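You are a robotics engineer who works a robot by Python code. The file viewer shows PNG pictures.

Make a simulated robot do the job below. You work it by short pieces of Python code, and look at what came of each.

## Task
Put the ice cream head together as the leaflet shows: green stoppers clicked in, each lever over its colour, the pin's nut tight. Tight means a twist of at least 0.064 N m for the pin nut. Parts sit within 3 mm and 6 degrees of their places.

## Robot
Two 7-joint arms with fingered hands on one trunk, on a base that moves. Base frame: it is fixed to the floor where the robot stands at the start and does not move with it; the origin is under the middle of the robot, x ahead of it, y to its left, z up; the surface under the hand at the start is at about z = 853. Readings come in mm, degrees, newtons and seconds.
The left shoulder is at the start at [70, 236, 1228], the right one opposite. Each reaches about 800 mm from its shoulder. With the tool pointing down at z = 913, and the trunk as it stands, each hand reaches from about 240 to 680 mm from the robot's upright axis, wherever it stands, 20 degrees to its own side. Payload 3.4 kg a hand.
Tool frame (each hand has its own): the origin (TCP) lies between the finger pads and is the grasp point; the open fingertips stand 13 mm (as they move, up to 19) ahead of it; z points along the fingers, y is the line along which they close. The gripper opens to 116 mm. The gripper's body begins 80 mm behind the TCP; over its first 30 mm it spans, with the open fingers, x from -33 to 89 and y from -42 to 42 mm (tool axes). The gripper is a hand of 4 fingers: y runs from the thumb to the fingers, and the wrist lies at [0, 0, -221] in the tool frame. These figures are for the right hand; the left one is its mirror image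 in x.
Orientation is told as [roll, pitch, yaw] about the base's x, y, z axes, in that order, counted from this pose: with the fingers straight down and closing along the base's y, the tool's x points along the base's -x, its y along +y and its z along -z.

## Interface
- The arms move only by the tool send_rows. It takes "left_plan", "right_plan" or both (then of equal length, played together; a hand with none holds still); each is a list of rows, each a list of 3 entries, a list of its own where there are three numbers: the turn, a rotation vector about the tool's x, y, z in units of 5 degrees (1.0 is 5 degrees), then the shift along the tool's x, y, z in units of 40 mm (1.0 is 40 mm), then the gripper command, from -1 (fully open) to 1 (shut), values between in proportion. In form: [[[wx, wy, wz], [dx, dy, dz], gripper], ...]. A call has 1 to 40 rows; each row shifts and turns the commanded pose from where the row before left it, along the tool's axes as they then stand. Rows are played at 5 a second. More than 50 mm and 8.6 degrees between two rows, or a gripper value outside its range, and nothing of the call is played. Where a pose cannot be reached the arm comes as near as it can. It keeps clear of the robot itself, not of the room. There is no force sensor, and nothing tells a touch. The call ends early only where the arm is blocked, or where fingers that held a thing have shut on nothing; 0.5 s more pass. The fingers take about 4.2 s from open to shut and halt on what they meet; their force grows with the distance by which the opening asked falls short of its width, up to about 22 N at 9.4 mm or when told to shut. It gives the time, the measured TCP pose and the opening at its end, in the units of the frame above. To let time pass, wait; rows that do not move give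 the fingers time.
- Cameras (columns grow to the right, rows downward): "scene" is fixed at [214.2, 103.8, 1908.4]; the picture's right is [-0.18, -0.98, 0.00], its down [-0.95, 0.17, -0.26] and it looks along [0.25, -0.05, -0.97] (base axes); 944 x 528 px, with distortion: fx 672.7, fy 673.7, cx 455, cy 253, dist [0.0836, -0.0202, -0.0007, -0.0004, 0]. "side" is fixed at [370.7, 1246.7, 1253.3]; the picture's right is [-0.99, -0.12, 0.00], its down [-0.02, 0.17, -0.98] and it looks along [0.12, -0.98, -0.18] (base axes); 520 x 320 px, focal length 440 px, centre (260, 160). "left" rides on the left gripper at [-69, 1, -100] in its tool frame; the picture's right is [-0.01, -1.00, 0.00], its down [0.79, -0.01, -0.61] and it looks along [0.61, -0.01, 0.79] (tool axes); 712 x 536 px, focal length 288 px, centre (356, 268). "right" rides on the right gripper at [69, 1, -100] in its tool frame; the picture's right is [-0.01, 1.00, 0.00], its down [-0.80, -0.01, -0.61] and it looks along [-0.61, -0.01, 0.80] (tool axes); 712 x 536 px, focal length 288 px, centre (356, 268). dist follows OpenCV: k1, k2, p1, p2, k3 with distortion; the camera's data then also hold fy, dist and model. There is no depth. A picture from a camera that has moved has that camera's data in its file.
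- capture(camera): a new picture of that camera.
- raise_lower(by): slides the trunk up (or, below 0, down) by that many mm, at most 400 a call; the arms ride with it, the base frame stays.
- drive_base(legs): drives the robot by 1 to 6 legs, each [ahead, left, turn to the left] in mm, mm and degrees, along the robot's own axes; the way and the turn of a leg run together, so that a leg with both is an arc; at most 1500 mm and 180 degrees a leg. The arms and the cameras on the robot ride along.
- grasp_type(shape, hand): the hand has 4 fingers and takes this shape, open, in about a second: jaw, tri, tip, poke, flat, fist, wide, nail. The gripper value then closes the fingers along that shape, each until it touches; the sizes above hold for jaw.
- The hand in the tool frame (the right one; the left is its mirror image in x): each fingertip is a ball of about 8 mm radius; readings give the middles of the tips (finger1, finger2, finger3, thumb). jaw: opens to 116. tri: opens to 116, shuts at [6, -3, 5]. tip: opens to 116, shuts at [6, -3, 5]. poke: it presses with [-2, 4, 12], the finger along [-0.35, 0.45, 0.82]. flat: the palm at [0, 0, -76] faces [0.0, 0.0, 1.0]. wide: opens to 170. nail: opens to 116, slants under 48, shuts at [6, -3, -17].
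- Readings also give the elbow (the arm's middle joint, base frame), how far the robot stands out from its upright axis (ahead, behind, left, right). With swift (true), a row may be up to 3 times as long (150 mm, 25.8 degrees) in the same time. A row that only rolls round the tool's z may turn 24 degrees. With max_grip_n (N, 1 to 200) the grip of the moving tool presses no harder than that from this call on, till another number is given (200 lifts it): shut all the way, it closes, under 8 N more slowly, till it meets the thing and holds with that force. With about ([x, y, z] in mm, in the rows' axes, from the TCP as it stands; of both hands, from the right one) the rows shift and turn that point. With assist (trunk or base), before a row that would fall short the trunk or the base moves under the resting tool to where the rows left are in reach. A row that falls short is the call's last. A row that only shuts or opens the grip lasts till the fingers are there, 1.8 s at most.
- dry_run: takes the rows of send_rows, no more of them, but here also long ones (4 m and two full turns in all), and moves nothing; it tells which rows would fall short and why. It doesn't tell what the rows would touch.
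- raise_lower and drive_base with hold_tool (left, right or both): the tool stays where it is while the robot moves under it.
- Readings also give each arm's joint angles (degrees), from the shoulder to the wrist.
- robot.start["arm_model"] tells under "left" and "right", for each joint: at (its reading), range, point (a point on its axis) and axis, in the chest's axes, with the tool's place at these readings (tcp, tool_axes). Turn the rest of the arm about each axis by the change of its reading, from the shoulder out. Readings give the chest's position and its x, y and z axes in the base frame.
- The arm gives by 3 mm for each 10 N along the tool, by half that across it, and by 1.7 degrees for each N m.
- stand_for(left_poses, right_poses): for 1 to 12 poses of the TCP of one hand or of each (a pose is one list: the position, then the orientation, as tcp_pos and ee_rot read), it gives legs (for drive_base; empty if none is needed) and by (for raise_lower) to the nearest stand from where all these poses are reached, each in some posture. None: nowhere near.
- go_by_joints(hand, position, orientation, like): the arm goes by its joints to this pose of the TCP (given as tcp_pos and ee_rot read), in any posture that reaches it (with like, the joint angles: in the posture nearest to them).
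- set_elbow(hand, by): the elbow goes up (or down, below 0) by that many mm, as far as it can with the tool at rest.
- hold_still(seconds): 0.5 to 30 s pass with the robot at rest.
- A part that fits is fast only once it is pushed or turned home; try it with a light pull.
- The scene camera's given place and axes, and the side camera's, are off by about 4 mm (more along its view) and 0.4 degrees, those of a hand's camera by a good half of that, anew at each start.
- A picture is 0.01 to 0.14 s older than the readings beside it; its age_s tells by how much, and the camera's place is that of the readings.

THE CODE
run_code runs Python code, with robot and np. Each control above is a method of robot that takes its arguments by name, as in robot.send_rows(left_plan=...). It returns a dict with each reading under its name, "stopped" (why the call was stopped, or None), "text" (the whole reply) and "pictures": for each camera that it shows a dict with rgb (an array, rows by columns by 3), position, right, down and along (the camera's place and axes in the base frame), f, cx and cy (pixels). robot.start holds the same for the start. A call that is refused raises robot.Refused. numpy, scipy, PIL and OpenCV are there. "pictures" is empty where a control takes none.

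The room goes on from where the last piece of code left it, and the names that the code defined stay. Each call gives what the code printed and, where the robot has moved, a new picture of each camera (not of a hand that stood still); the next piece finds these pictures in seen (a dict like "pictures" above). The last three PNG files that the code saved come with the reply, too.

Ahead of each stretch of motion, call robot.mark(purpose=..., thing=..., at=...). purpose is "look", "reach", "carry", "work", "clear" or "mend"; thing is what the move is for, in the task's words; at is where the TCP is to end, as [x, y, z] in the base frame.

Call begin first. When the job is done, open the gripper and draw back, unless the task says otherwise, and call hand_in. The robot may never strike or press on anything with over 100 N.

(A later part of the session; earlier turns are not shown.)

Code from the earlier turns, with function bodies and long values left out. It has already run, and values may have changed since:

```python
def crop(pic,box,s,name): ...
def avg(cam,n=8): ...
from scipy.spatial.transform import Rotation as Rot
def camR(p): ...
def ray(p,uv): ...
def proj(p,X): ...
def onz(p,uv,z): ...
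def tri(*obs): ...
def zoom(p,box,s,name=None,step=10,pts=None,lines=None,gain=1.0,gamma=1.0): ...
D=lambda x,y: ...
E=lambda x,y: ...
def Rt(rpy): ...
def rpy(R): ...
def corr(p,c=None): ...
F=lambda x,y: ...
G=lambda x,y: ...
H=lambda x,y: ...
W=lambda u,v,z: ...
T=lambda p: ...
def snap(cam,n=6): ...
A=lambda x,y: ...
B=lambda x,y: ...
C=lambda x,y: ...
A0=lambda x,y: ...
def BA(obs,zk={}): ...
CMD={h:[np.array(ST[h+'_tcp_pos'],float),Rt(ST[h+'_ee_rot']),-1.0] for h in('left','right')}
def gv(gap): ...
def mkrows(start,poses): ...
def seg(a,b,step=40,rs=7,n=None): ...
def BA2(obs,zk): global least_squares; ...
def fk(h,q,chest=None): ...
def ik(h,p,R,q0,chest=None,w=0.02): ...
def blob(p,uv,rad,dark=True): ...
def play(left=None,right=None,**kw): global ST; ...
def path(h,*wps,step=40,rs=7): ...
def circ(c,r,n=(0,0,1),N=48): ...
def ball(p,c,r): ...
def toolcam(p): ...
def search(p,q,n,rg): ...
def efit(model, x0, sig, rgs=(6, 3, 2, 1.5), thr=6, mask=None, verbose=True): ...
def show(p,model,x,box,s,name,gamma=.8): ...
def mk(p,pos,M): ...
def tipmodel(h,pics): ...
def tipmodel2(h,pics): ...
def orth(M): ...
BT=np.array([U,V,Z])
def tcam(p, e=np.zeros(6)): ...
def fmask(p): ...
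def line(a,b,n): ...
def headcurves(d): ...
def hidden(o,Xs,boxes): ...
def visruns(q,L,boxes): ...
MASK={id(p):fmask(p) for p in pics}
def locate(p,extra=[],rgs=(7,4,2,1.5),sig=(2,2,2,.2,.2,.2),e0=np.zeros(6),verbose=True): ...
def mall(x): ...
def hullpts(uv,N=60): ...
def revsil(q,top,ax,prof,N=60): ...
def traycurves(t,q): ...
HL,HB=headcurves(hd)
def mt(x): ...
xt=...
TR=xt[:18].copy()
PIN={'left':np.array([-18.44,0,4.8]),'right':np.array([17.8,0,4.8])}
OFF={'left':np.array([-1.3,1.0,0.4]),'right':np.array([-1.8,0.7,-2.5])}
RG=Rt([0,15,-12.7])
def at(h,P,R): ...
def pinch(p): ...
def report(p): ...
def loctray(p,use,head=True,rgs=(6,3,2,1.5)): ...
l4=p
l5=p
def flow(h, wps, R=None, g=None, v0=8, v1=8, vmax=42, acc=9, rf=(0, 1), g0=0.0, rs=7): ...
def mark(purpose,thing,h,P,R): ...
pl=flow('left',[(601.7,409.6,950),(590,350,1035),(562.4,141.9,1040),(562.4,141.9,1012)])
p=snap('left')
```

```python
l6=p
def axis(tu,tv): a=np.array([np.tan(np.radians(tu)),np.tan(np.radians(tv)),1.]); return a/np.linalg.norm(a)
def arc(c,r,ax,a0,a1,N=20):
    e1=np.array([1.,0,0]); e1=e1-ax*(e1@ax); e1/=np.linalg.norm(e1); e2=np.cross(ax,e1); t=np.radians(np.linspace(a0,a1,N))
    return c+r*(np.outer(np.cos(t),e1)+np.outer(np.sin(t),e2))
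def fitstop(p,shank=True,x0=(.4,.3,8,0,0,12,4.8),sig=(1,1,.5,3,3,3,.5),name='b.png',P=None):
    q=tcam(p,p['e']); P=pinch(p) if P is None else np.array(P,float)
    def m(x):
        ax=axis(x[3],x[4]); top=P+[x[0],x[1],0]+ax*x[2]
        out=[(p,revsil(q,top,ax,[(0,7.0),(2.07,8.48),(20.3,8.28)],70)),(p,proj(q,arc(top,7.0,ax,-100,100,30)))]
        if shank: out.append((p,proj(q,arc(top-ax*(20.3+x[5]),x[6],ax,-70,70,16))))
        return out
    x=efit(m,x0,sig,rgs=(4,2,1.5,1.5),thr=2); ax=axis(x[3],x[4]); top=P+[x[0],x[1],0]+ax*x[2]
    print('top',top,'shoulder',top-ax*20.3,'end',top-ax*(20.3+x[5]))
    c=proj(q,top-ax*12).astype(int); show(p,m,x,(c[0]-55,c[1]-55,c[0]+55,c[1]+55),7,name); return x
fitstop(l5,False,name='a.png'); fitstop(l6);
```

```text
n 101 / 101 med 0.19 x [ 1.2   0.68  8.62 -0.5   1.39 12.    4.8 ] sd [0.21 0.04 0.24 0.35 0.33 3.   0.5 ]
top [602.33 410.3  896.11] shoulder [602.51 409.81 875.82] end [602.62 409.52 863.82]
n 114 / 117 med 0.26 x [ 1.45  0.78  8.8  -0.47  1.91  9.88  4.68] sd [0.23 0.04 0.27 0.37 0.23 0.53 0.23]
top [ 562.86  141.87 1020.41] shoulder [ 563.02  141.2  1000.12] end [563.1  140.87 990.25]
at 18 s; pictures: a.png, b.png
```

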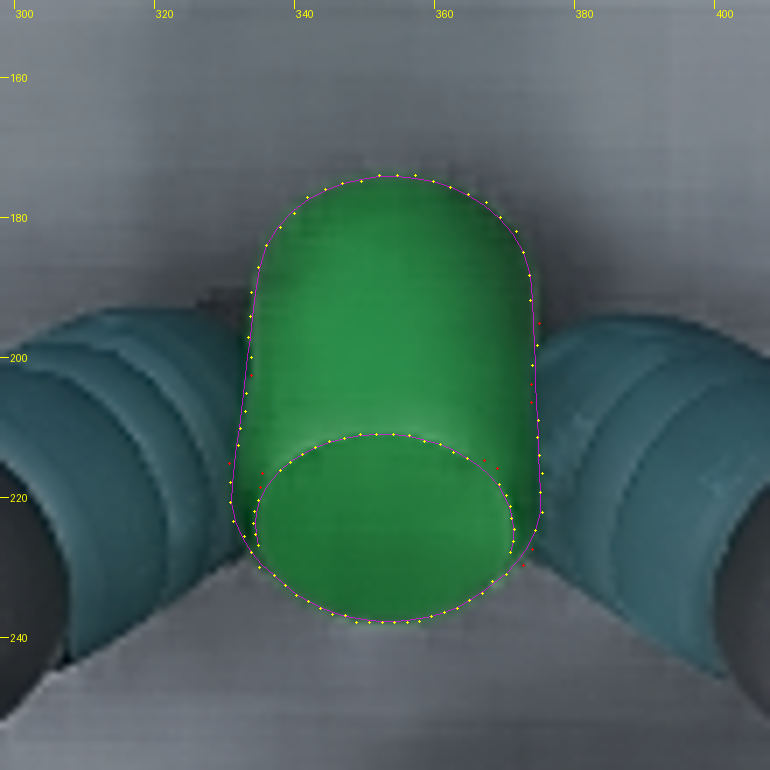

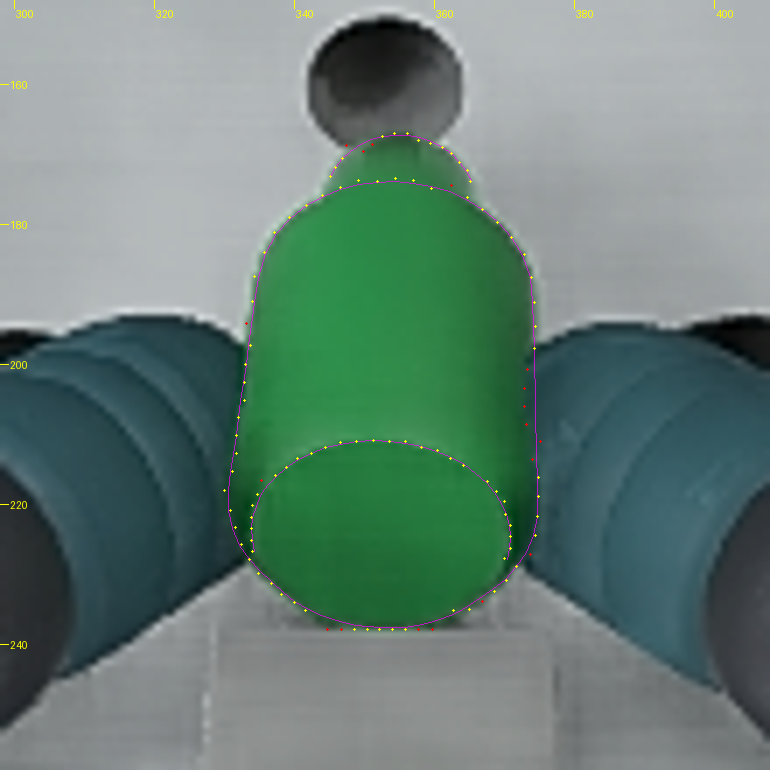

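```python
def rel(h,d,rot=(0,0,0),g=None,n=None,step=6,start=None,piv=None):
    a=CMD[h] if start is None else start; pv=PIN[h] if piv is None else np.array(piv,float); P=a[0]+a[1]@pv; out=[]
    n=n or max(1,int(np.ceil(np.linalg.norm(d)/step)))
    for i in range(1,n+1):
        Q=Rot.from_rotvec(BT.T@np.radians(rot)*i/n).as_matrix()@a[1]; out.append((P+BT.T@np.array(d,float)*i/n-Q@pv,Q,a[2] if g is None else g))
    return out
def chain(h,*specs):
    out=[]
    for s in specs: out+=rel(h,start=out[-1] if out else None,**s)
    return out
def lookL(**k):
    p=snap('left'); locate(p,e0=np.array([-1,1.7,0,0,.1,0]),**k); report(p); return p
play(left=chain('left',dict(d=(0,.3,-8),rot=(1.9,0,0),n=2),dict(d=(0,0,-10),n=3)))
p=lookL(); fitstop(p,False,x0=(1.4,.8,8.8,0,0,10,4.7));
```

```text
left cmd [ 546.13  140.09 1003.4 ] read [ 545.89  139.01 1003.5 ] [2.2, 14.9, -12.1] gap 9.5 tips [[-19.1, 14.2, 3.5], [18.7, 5.2, 3.7], [18.8, -3.7, 2.8], [-17.9, -12.4, 2.5]] q [95.0, 6.0, -98.9, 70.8, -70.2, 92.2, -26.6]
stopped: None t 20.0
>> left joints allow a turn about the tool's z of: [140.0, -220.0]
n 249 / 432 med 0.28 x [-1.04  1.9  -0.46  0.05  0.07  0.04] sd [0.07 0.09 0.08 0.07 0.05 0.05]
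pinch [561.42 141.29 993.65] rpy [ 2.25 14.97  0.65] true-cmd pinch [-1.28  0.89 -0.35]
n 100 / 101 med 0.15 x [ 1.65  0.78  9.14  0.53 -0.24 10.    4.7 ] sd [0.21 0.04 0.24 0.36 0.3  3.   0.5 ]
top [ 563.16  142.03 1002.79] shoulder [562.97 142.11 982.49] end [562.88 142.16 972.49]
at 20 s; pictures: scene, left, side, b.png
```

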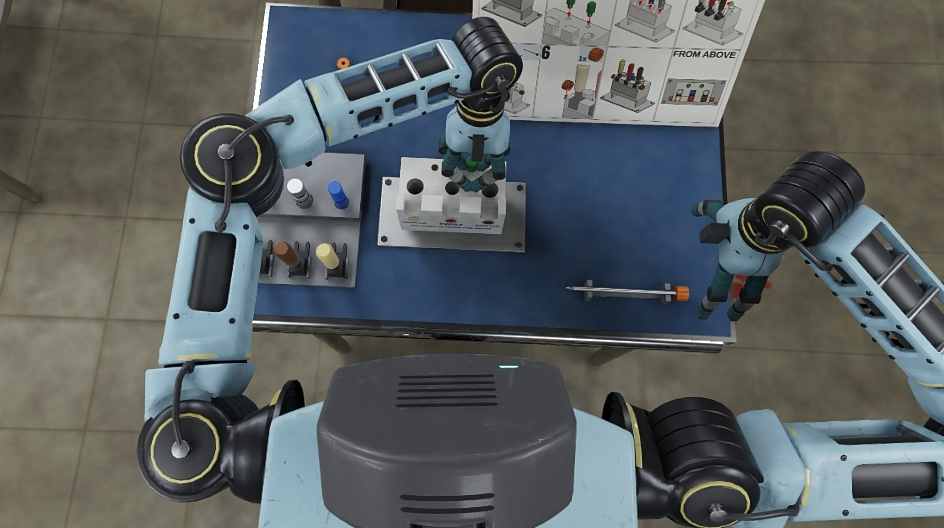

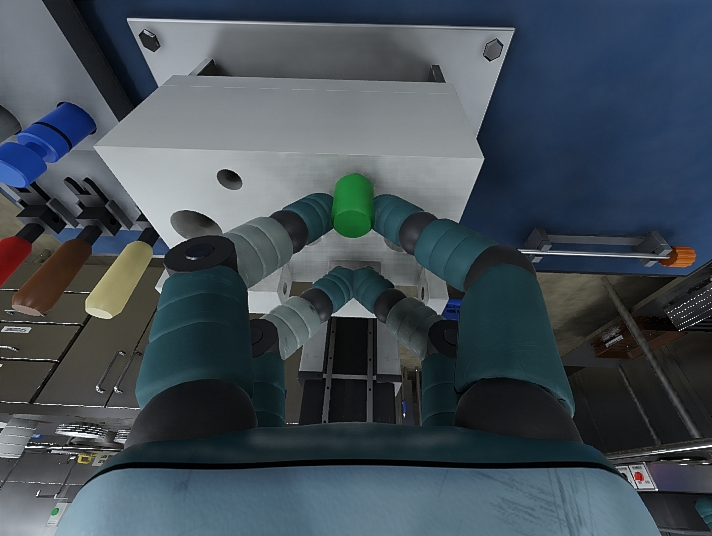

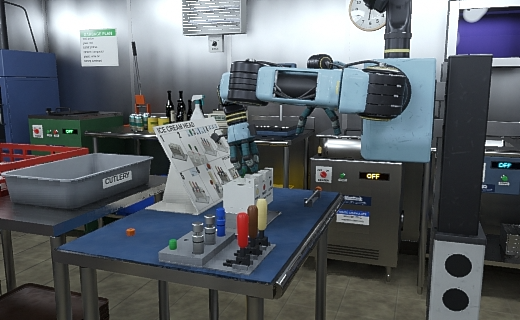

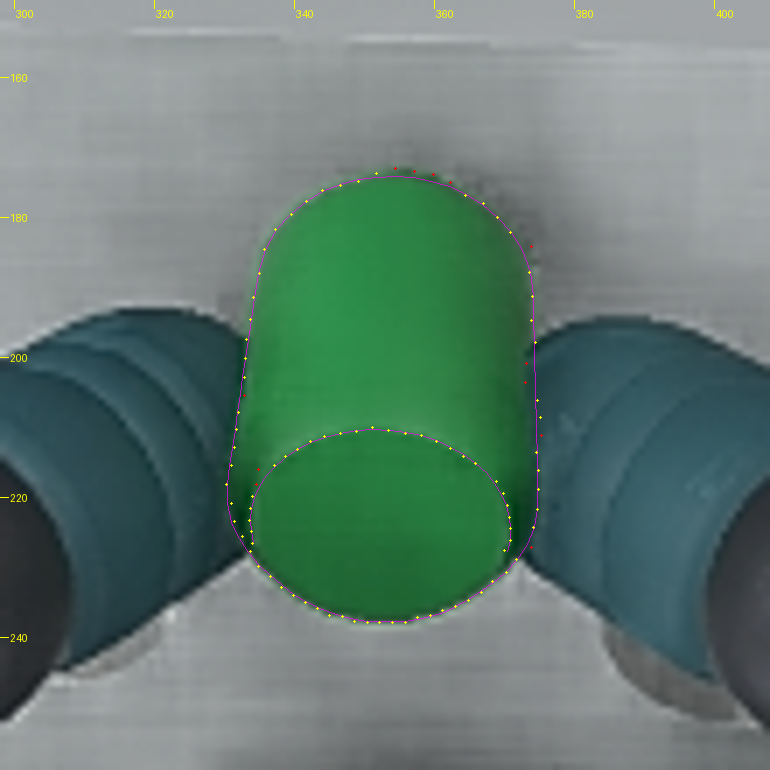

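```python
mark('work','green stopper','left',(562.6,141.9,987),RG)
pl=chain('left',dict(d=(0,0,-10.5),n=5)); play(left=pl+[pl[-1]])
p=lookL(sig=(3,3,3,.4,.4,.4)); fitstop(p,False,x0=(1.4,.8,9.5,0,0,10,4.7),sig=(1,1,2,3,3,3,.5));
```

```text
left cmd [546.13 140.09 992.9 ] read [545.04 139.64 997.  ] [2.2, 14.6, -12.2] gap 9.5 tips [[-19.1, 14.2, 3.5], [18.7, 4.8, 3.2], [19.4, -4.1, 3.8], [-17.9, -12.4, 2.5]] q [94.4, 6.0, -99.3, 70.9, -70.8, 91.4, -26.7]
stopped: None t 21.5
>> left joints allow a turn about the tool's z of: [140.0, -220.0]
n 263 / 432 med 0.28 x [-1.06  1.15 -0.69 -0.04  0.07  0.08] sd [0.07 0.08 0.07 0.06 0.05 0.05]
pinch [560.6  141.14 987.  ] rpy [ 2.16 14.67  0.57] true-cmd pinch [-2.1   0.74  3.5 ]
n 99 / 101 med 0.17 x [ 1.65  0.59  9.79 -0.62 -0.13 10.    4.7 ] sd [0.23 0.05 0.27 0.35 0.31 3.   0.5 ]
top [562.14 141.71 996.79] shoulder [562.36 141.76 976.49] end [562.47 141.78 966.49]
at 21 s; pictures: scene, left, side, b.png
```

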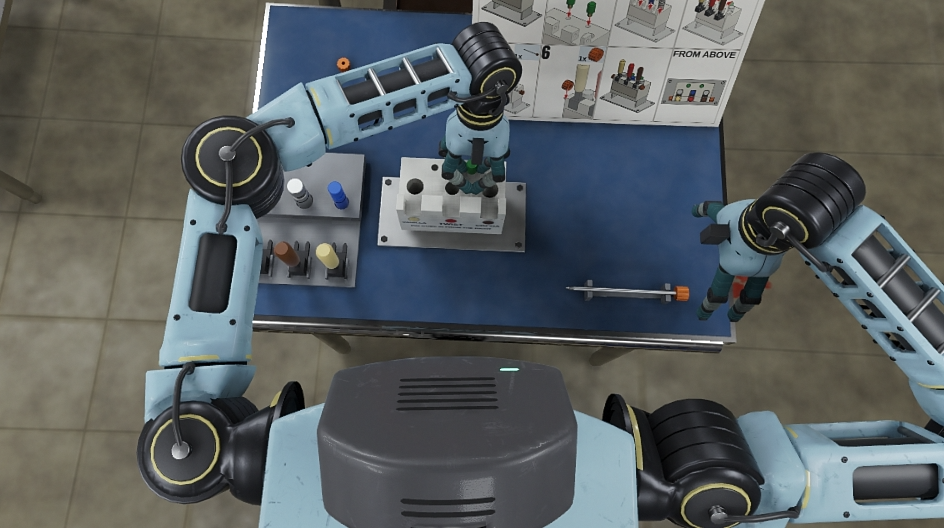

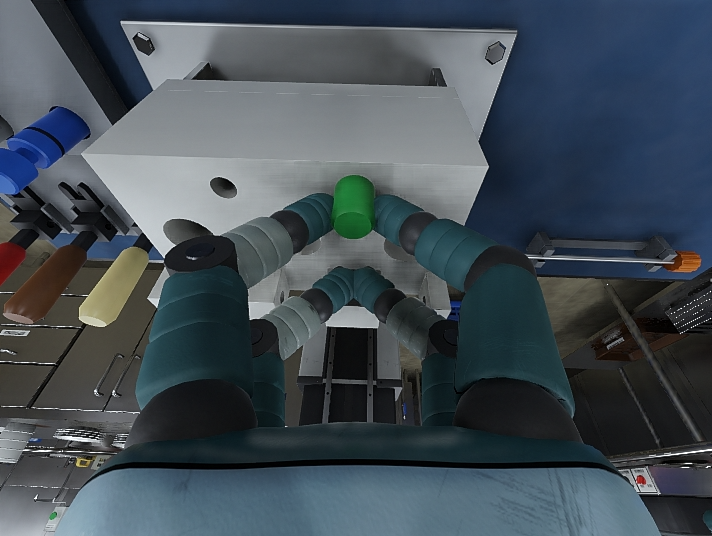

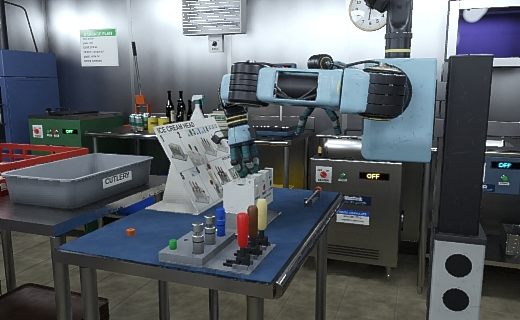

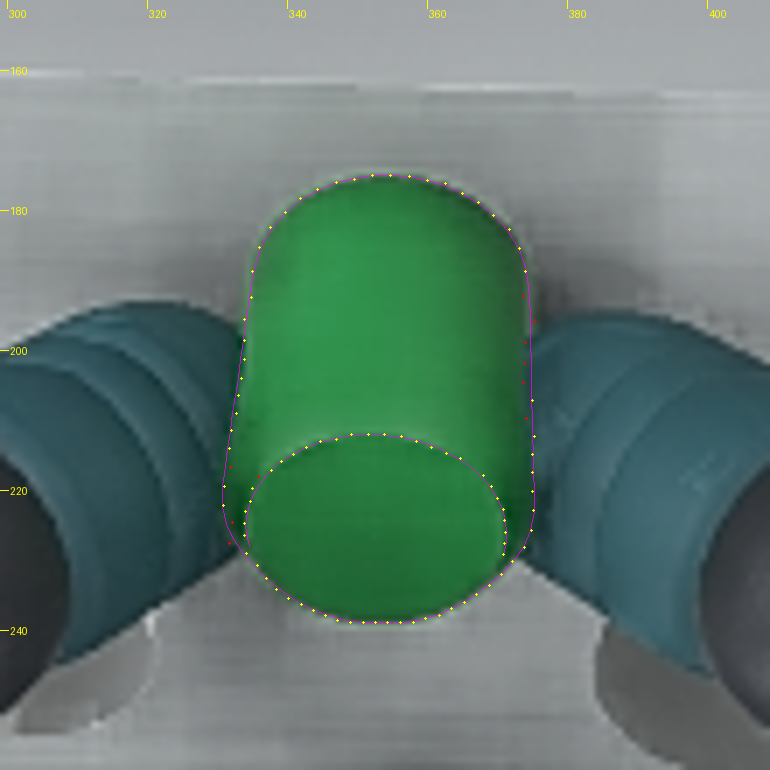

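```python
pl=chain('left',dict(d=(0,0,6.8),n=3)); play(left=pl)
p=lookL(sig=(3,3,3,.4,.4,.4)); fitstop(p,False,x0=(1.4,.8,9.5,0,0,10,4.7),sig=(1,1,2,3,3,3,.5));
```

```text
left cmd [546.13 140.09 999.7 ] read [545.28 139.9  997.2 ] [2.2, 15.0, -12.1] gap 9.4 tips [[-19.1, 14.2, 3.5], [18.7, 4.8, 3.2], [19.4, -4.1, 3.8], [-17.9, -12.4, 2.5]] q [94.5, 6.0, -99.1, 70.8, -70.6, 91.8, -26.6]
stopped: None t 22.3
>> left joints allow a turn about the tool's z of: [140.0, -220.0]
n 260 / 432 med 0.26 x [-1.12  0.82 -0.05  0.07 -0.04 -0.  ] sd [0.07 0.08 0.08 0.06 0.05 0.05]
pinch [560.74 141.09 987.76] rpy [ 2.27 14.96  0.61] true-cmd pinch [-1.96  0.69 -2.54]
n 100 / 101 med 0.17 x [ 1.66  0.59  9.16 -0.47  0.   10.    4.7 ] sd [0.23 0.05 0.27 0.34 0.32 3.   0.5 ]
top [562.33 141.68 996.91] shoulder [562.49 141.68 976.61] end [562.58 141.68 966.61]
at 22 s; pictures: scene, side, b.png
```

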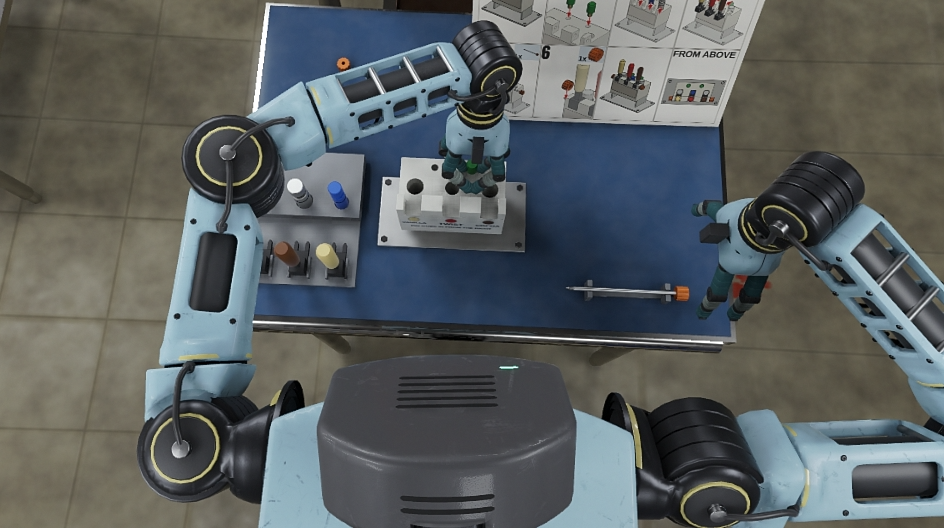

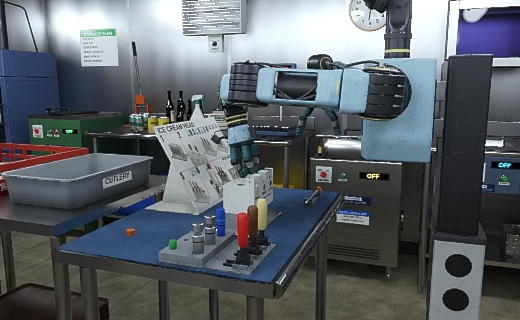

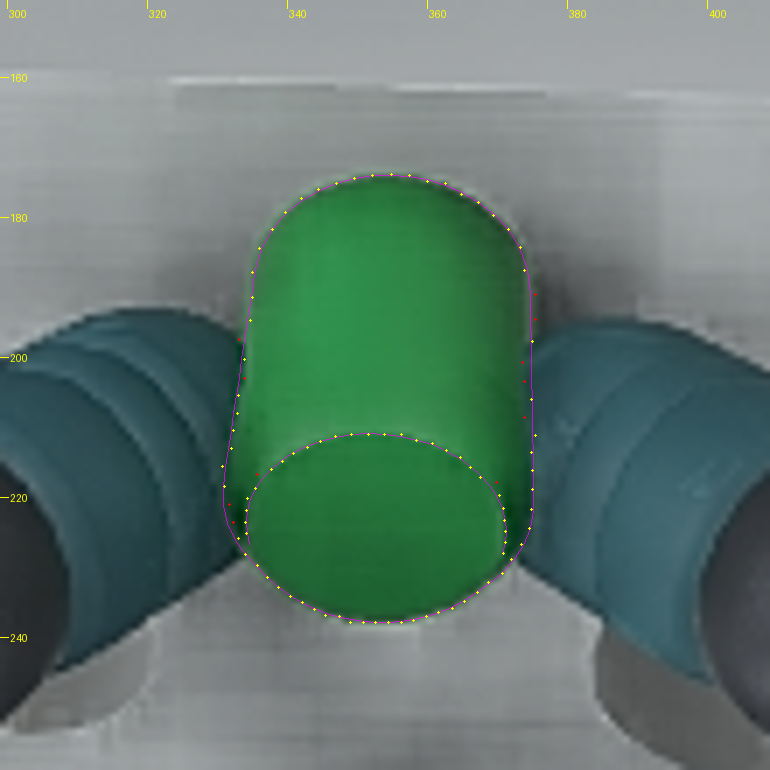

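```python
mark('clear','green stopper','left',(561.5,141.5,988),RG)
pl=chain('left',dict(d=(0,0,-2.2),n=1),dict(d=(0,0,0),g=gv(30),n=1)); play(left=pl)
mark('reach','green stopper','left',(601.7,469.6,888),RG)
OFF['left']=np.array([-0.6,1.7,-0.1])
pl=flow('left',[(562,142,1045),(600,400,1020),(601.9,469.7,960),(601.9,469.7,888)],R=RG,rf=(.1,.6),v1=6); play(left=pl)
p=snap('left'); loctray(p,[1,5,6,7]); show(p,p['m'],p['e'],(250,100,712,330),3,'a.png')
```

```text
left cmd [546.13 140.09 997.5 ] read [545.87 139.11 998.2 ] [2.2, 14.9, -12.0] gap 31.2 tips [[-19.5, 23.4, 5.1], [18.8, 21.7, 4.9], [19.5, -23.1, 4.7], [-18.0, -24.9, 4.9]] q [94.5, 6.0, -99.1, 70.8, -70.7, 91.6, -26.6]
stopped: None t 23.6
>> left joints allow a turn about the tool's z of: [140.0, -220.0]
left cmd [585.93 468.   897.51] read [584.84 469.26 898.1 ] [0.0, 14.9, -12.5] gap 29.9 tips [[-19.5, 23.4, 5.1], [19.1, 23.3, 4.3], [19.5, -23.2, 5.4], [-18.2, -24.5, 4.7]] q [86.0, 47.5, -105.1, 74.6, -81.1, 85.2, -64.5]
stopped: None t 27.9
>> left joints allow a turn about the tool's z of: [100.0, -240.0]
n 98 / 118 med 0.15 x [-1.04  1.24  0.42  0.04  0.09  0.02] sd [0.12 0.06 0.17 0.06 0.11 0.05]
pinch [600.37 470.56 889.11] rpy [ 0.04 14.99  0.23] true-cmd pinch [-2.13  2.56  1.01]
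at 28 s; pictures: scene, left, side, a.png
```

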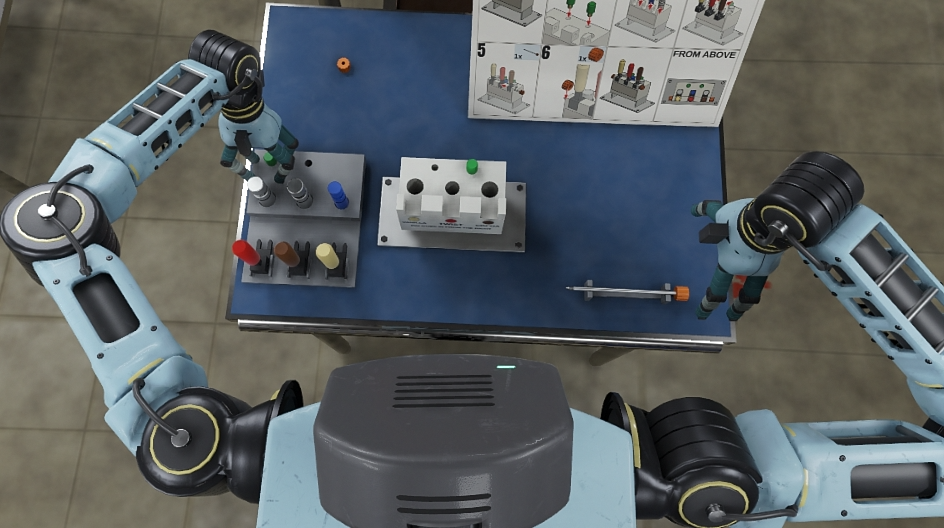

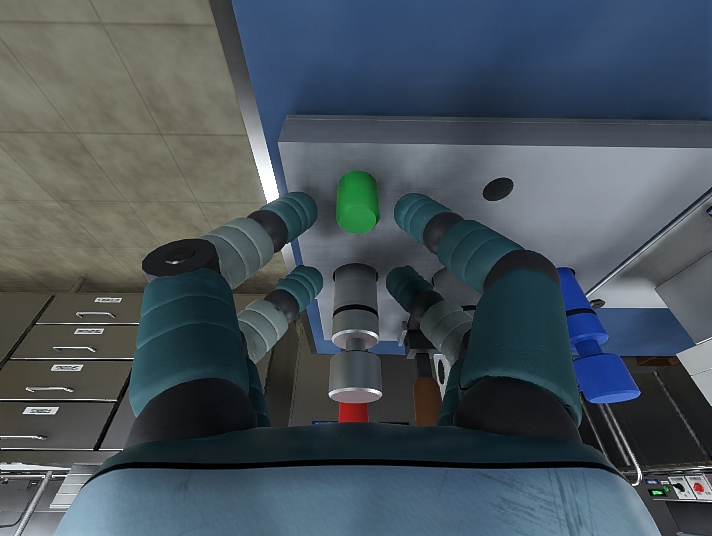

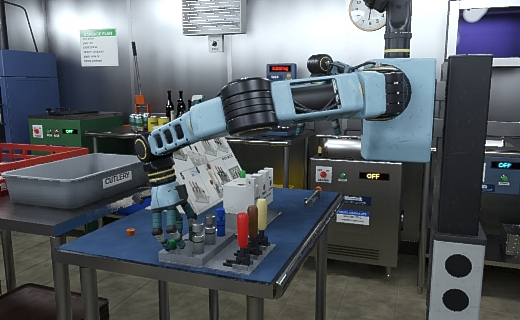

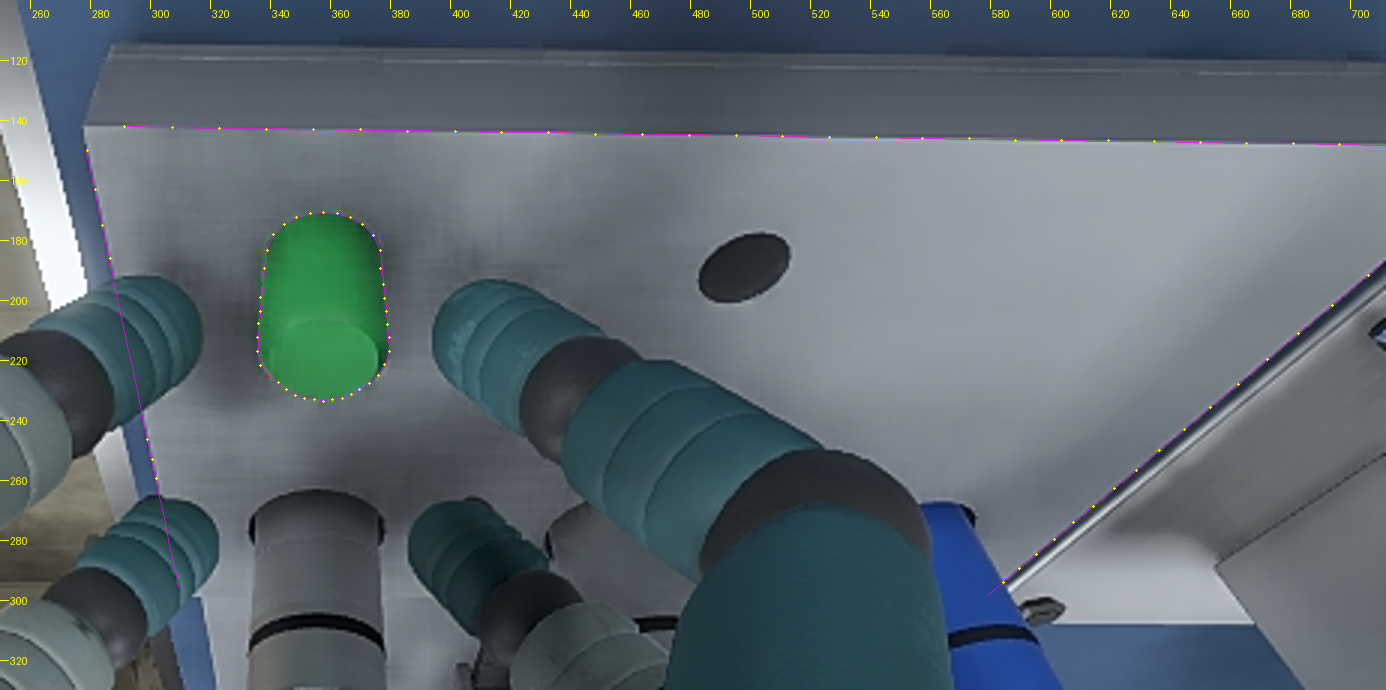

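```python
l7=p
play(left=chain('left',dict(d=(1.6,-1.2,-1.0),g=gv(24),n=1),dict(d=(0,0,0),g=1.0,n=2)))
p=snap('left'); loctray(p,[5,6,7]); fitstop(p,False,name='a.png')
mark('carry','green stopper','left',(562.6,196.9,989),RG)
OFF['left']=np.array([-1.2,0.9,-0.3])
def here(h): return T(CMD[h][0]+CMD[h][1]@PIN[h])+OFF[h]
c=here('left')
play(left=flow('left',[(c[0],c[1],950),(590,400,1035),(562.2,196.6,1040),(562.2,196.6,1006)]))
p=lookL(); fitstop(p,x0=(.8,.5,8.5,0,0,10,4.7));
```

```text
left cmd [587.53 466.8  896.51] read [587.17 467.12 896.2 ] [0.0, 14.9, -12.5] gap 9.0 tips [[-19.7, 13.8, 4.0], [18.8, 7.0, 4.1], [19.0, -4.5, 3.8], [-18.1, -13.0, 3.6]] q [85.8, 46.8, -105.0, 73.8, -81.0, 85.2, -64.7]
stopped: None t 30.7
>> left joints allow a turn about the tool's z of: [100.0, -240.0]
n 65 / 79 med 0.14 x [-1.81  2.03 -0.    0.01  0.08  0.04] sd [0.15 0.15 0.25 0.11 0.11 0.07]
pinch [601.94 469.22 886.8 ] rpy [ 0.02 14.98  0.24] true-cmd pinch [-2.16  2.42 -0.3 ]
n 98 / 101 med 0.19 x [-1.34  0.61  8.57 -0.44  1.42 12.    4.8 ] sd [0.22 0.05 0.25 0.37 0.34 3.   0.5 ]
top [600.53 470.04 895.36] shoulder [600.69 469.54 875.07] end [600.78 469.24 863.07]
left cmd [ 546.83  195.7  1015.71] read [ 546.18  195.97 1015.4 ] [0.0, 14.9, -12.5] gap 8.8 tips [[-19.7, 13.8, 4.0], [18.8, 7.0, 4.1], [19.0, -4.5, 3.8], [-18.1, -13.0, 3.6]] q [96.3, 18.5, -97.9, 81.3, -70.2, 92.0, -28.4]
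stopped: None t 34.9
>> left joints allow a turn about the tool's z of: [140.0, -220.0]
n 235 / 432 med 0.22 x [-0.11  0.64  0.58  0.14  0.07 -0.01] sd [0.07 0.11 0.08 0.07 0.05 0.05]
pinch [ 562.64  196.69 1006.58] rpy [ 0.14 14.97  0.23] true-cmd pinch [-0.76  0.99  0.28]
n 113 / 117 med 0.25 x [-0.66  0.46  9.23  2.46  0.25 13.51  5.09] sd [0.22 0.04 0.26 0.39 0.24 0.74 0.27]
top [ 562.38  197.19 1015.8 ] shoulder [561.51 197.1  995.52] end [560.93 197.05 982.02]
at 35 s; pictures: scene, left, side, a.png, b.png
```

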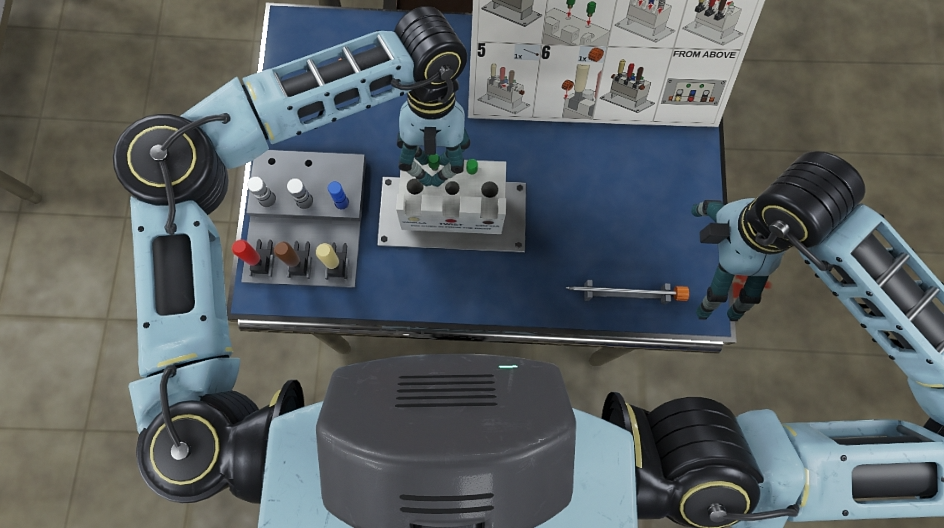

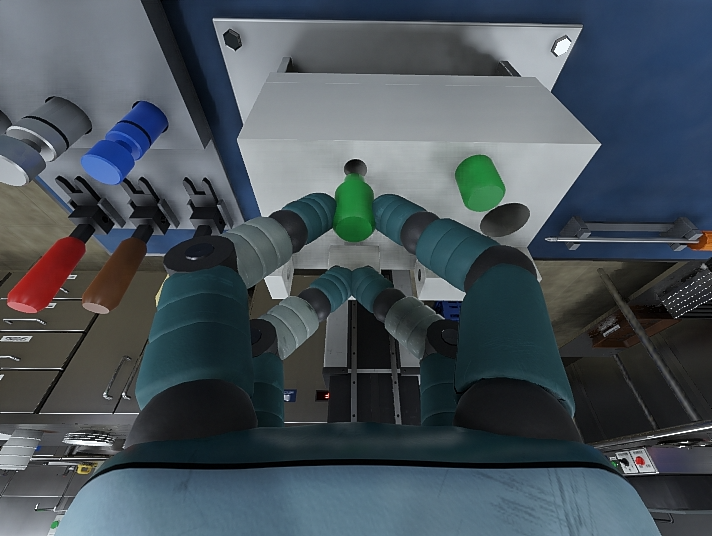

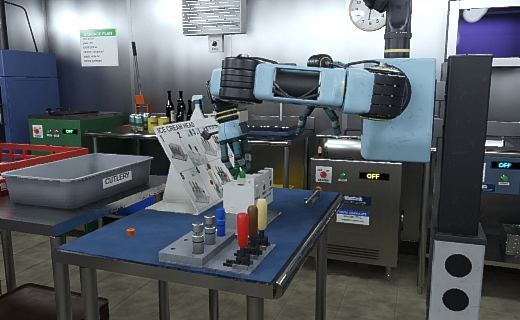

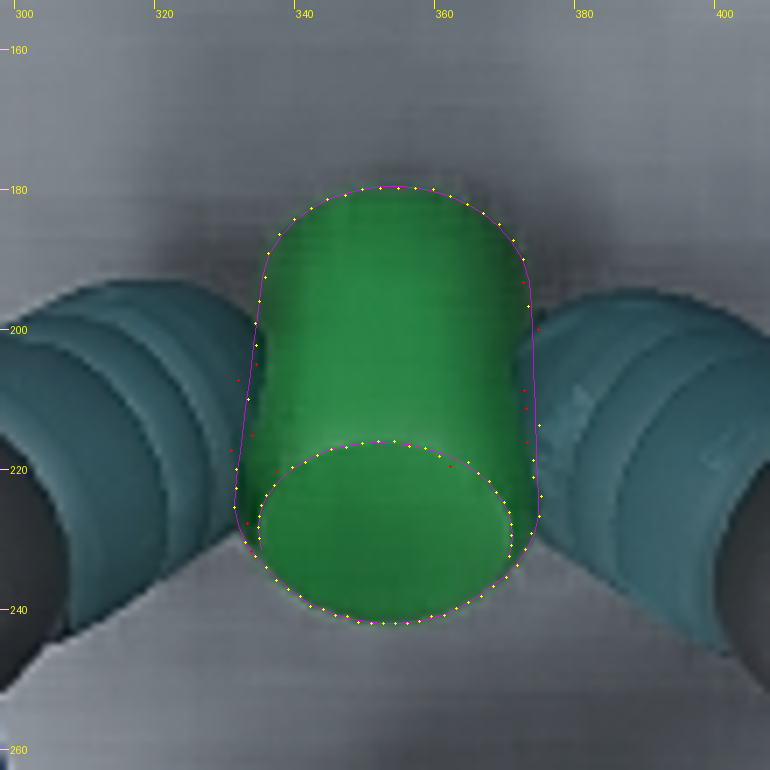

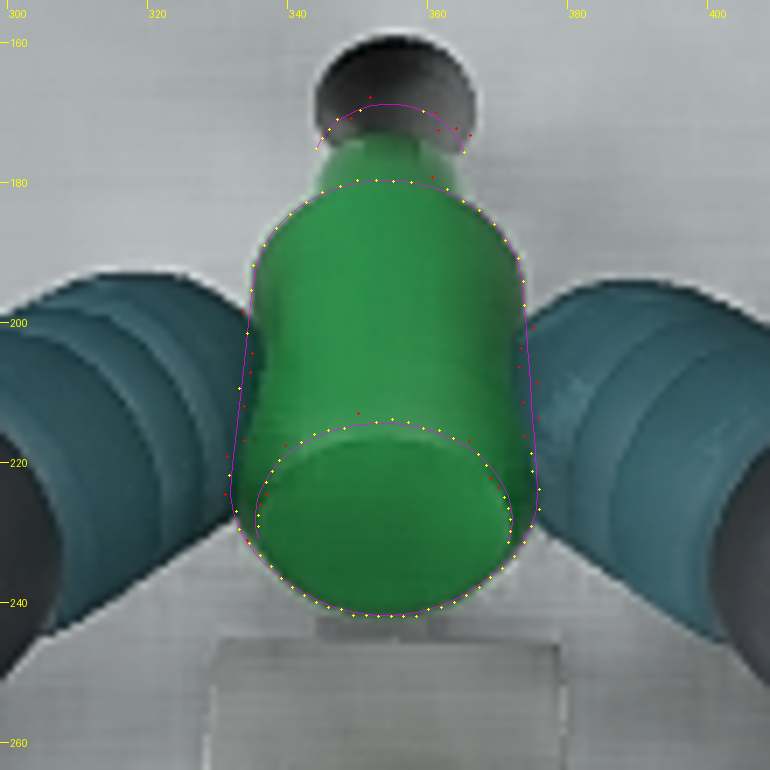

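```python
fitstop(p,x0=(-1.3,.5,8.5,-.4,.3,9.9,4.7),sig=(1,1,.3,2,2,.2,.1));
```

```text
n 114 / 117 med 0.19 x [-1.58  0.44  8.39 -0.68 -0.08  9.85  4.67] sd [0.19 0.04 0.21 0.31 0.24 0.17 0.09]
top [ 560.97  197.12 1014.97] shoulder [561.21 197.15 994.67] end [561.33 197.16 984.82]
at 35 s; pictures: b.png
```

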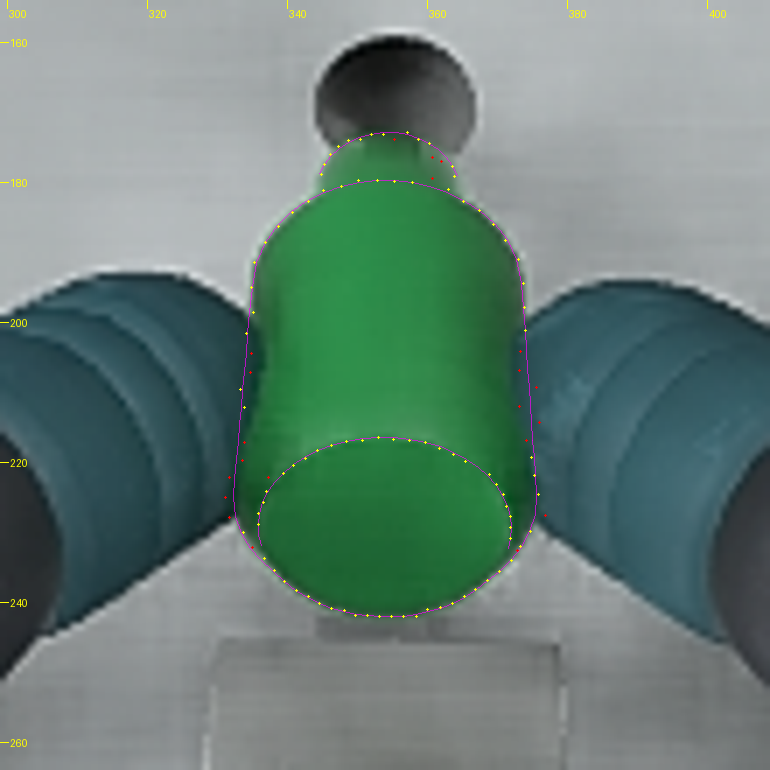

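```python
play(left=chain('left',dict(d=(1.25,-.3,-3),n=1),dict(d=(0,0,-9.5),n=3)))
p=lookL(); x=fitstop(p,False,x0=(-1.5,.45,8.4,-.5,0,10,4.7));
```

```text
left cmd [ 548.08  195.4  1003.21] read [ 549.64  195.62 1004.7 ] [0.0, 14.9, -12.5] gap 8.8 tips [[-19.7, 13.8, 4.0], [18.8, 7.0, 4.1], [19.0, -4.5, 3.8], [-18.1, -13.0, 3.6]] q [95.1, 18.1, -98.5, 80.8, -71.0, 91.0, -28.9]
stopped: None t 36.1
>> left joints allow a turn about the tool's z of: [140.0, -220.0]
n 248 / 432 med 0.26 x [-2.6   1.13 -0.95  0.09  0.13 -0.02] sd [0.07 0.1  0.07 0.07 0.05 0.06]
pinch [563.6  196.82 994.33] rpy [ 0.09 15.03  0.2 ] true-cmd pinch [-1.05  1.42  0.53]
n 97 / 101 med 0.18 x [-1.67  0.41  8.27 -1.31  0.22 10.    4.7 ] sd [0.23 0.05 0.25 0.36 0.32 3.   0.5 ]
top [ 561.75  197.26 1002.6 ] shoulder [562.21 197.19 982.31] end [562.44 197.15 972.31]
at 36 s; pictures: scene, left, side, b.png
```

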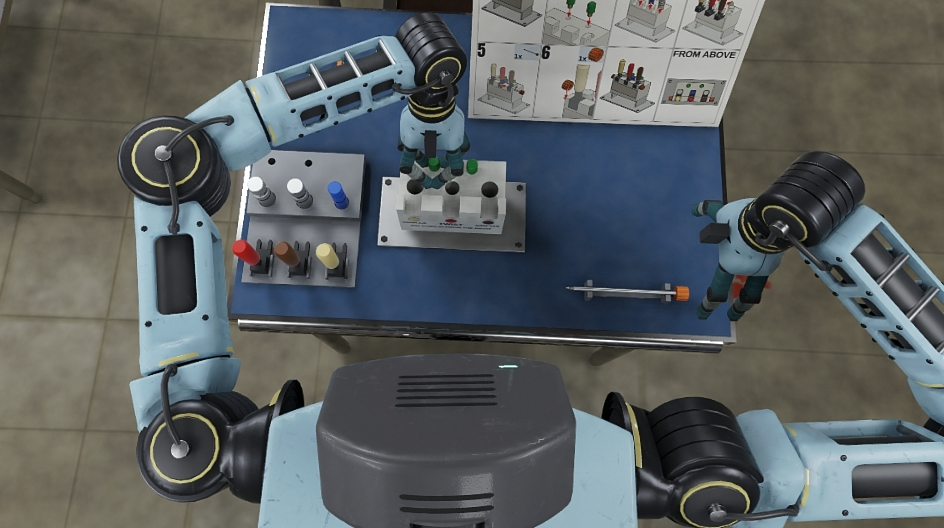

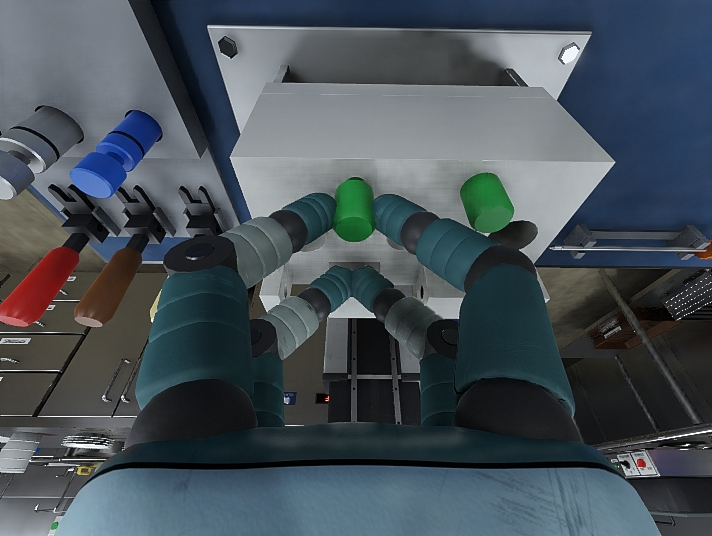

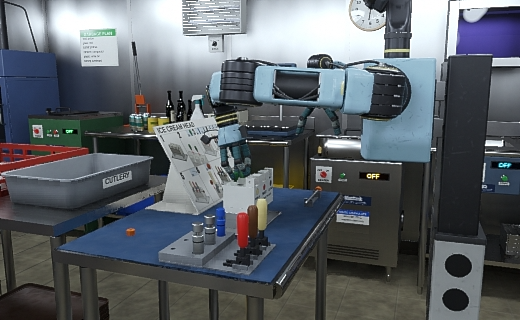

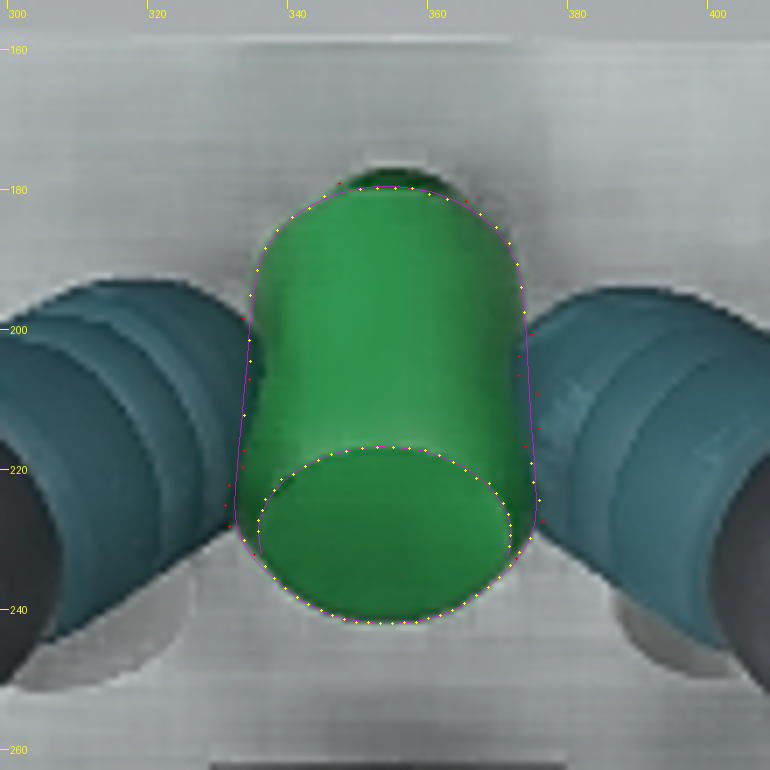

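```python
mark('work','green stopper','left',(562.6,196.9,987),RG)
pl=chain('left',dict(d=(0.3,0,-10.3),n=5)); play(left=pl+[pl[-1]])
p=lookL(sig=(3,3,3,.4,.4,.4)); fitstop(p,False,x0=(0,0,20,0,0,10,4.7),sig=(1,1,2,3,3,3,.5),P=(562.6,196.9,977),name='a.png')
play(left=chain('left',dict(d=(0,0,6.3),n=3)))
p=lookL(sig=(3,3,3,.4,.4,.4)); fitstop(p,False,x0=(0,0,20,0,0,10,4.7),sig=(1,1,2,3,3,3,.5),P=(562.6,196.9,977));
```

```text
left cmd [548.38 195.4  992.91] read [549.21 193.89 997.3 ] [-0.1, 14.6, -12.5] gap 9.4 tips [[-19.7, 13.8, 4.0], [18.6, 6.3, 3.5], [19.0, -4.5, 3.8], [-17.6, -12.6, 2.8]] q [94.4, 18.1, -98.9, 80.8, -71.9, 90.0, -29.0]
stopped: None t 37.6
>> left joints allow a turn about the tool's z of: [140.0, -220.0]
n 251 / 432 med 0.24 x [-1.43  2.43 -0.69  0.08  0.11 -0.11] sd [0.07 0.08 0.07 0.07 0.05 0.06]
pinch [564.39 196.35 987.28] rpy [-0.02 14.71  0.11] true-cmd pinch [-0.56  0.95  3.78]
n 97 / 101 med 0.15 x [ 0.13 -0.14 20.08 -0.42 -0.05 10.    4.7 ] sd [0.24 0.09 0.28 0.35 0.33 3.   0.5 ]
top [562.59 196.74 997.08] shoulder [562.73 196.76 976.78] end [562.81 196.77 966.78]
left cmd [548.38 195.4  999.21] read [549.51 194.36 997.8 ] [-0.1, 14.7, -12.6] gap 9.4 tips [[-19.0, 13.1, 3.1], [18.6, 6.3, 3.5], [19.0, -4.5, 3.8], [-17.6, -12.6, 2.8]] q [94.5, 18.2, -98.8, 80.9, -71.6, 90.3, -29.0]
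stopped: None t 38.4
>> left joints allow a turn about the tool's z of: [140.0, -220.0]
n 249 / 432 med 0.23 x [-1.66  2.05 -0.72  0.14  0.17 -0.04] sd [0.07 0.08 0.07 0.06 0.05 0.05]
pinch [564.45 196.44 987.71] rpy [ 0.04 14.87  0.1 ] true-cmd pinch [-0.5   1.04 -2.09]
n 96 / 101 med 0.17 x [-0.01 -0.14 19.95 -0.55 -0.13 10.    4.7 ] sd [0.25 0.1  0.28 0.35 0.33 3.   0.5 ]
top [562.4  196.72 996.95] shoulder [562.6  196.76 976.65] end [562.69 196.79 966.65]
at 38 s; pictures: scene, left, side, a.png, b.png
```

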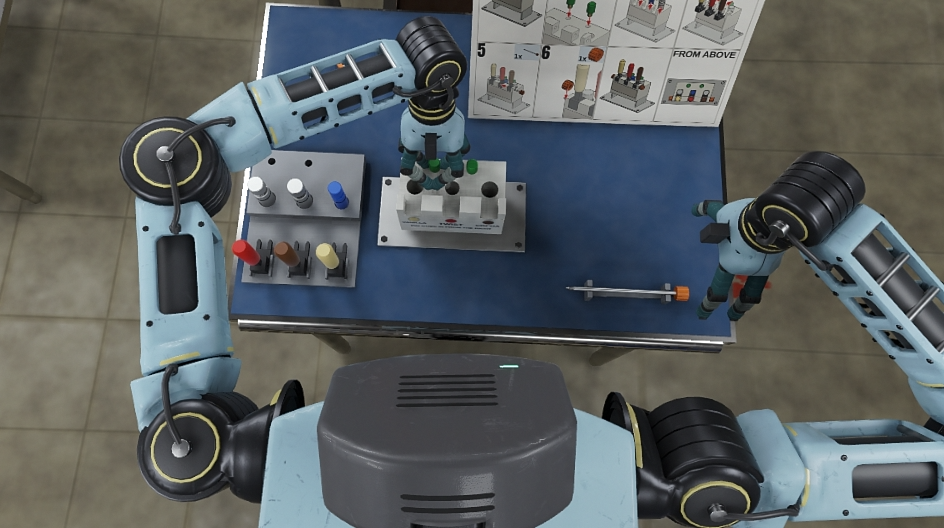

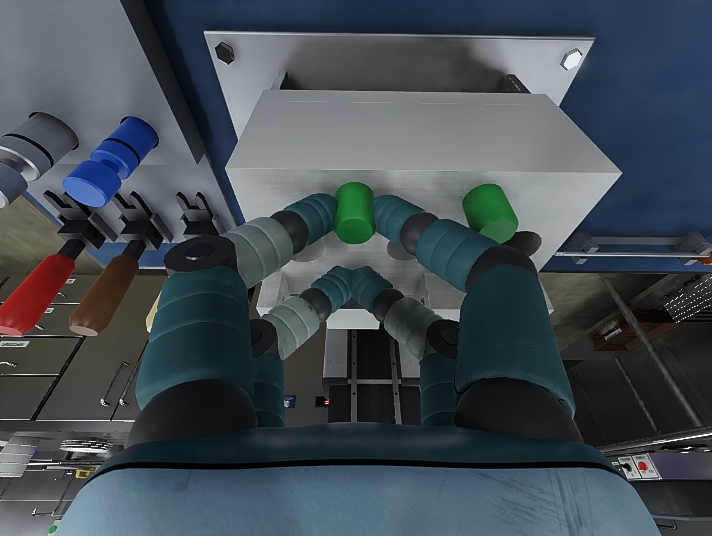

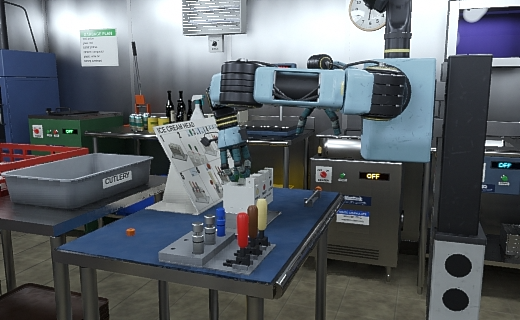

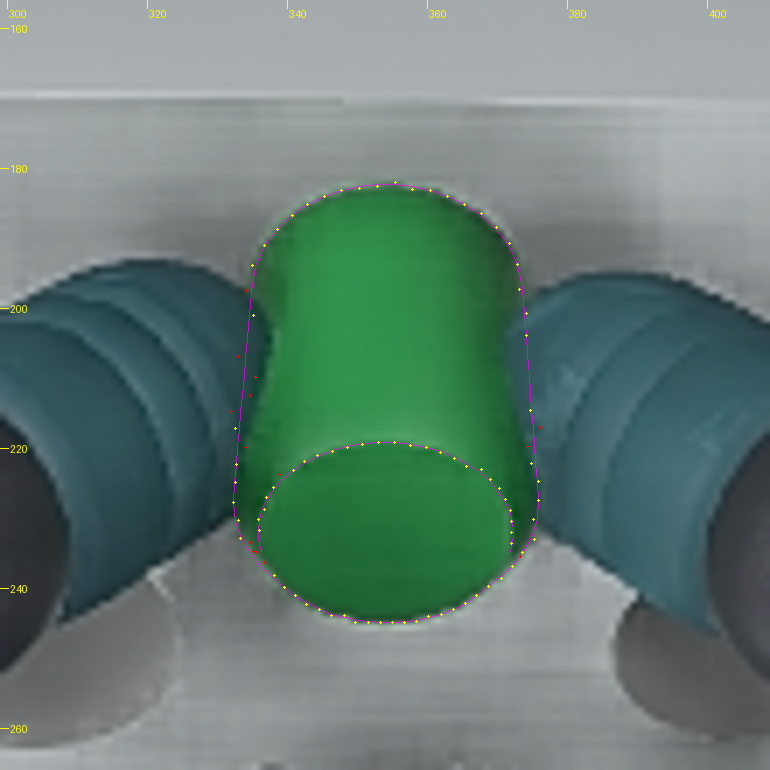

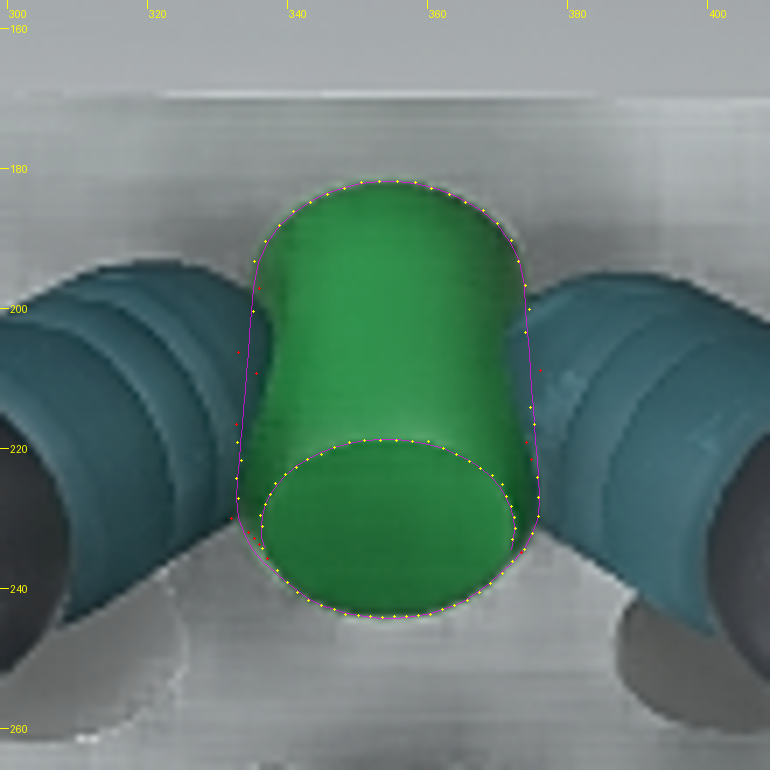

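```python
l8=p
def onplane(q,uv,k,val):
    o,d=ray(q,uv); return o+d*(val-o[k])/d[k]
q=tcam(l4,l4['e'])
zoom(l4,(310,255,400,425),6,'a.png',gamma=.7)
zoom(l8,(0,105,240,345),5,'b.png',gamma=.55)
for y in (268,311,315,334,338,356,360,392,396): print(y,onplane(q,(356,y),0,548.7))
```

```text
268 [548.7  409.47 874.06]
311 [548.7  409.49 902.19]
315 [548.7  409.49 904.52]
334 [548.7  409.5  914.98]
338 [548.7  409.5  917.07]
356 [548.7  409.5  926.03]
360 [548.7  409.51 927.92]
392 [548.7  409.52 941.99]
396 [548.7  409.52 943.62]
at 38 s; pictures: a.png, b.png
```

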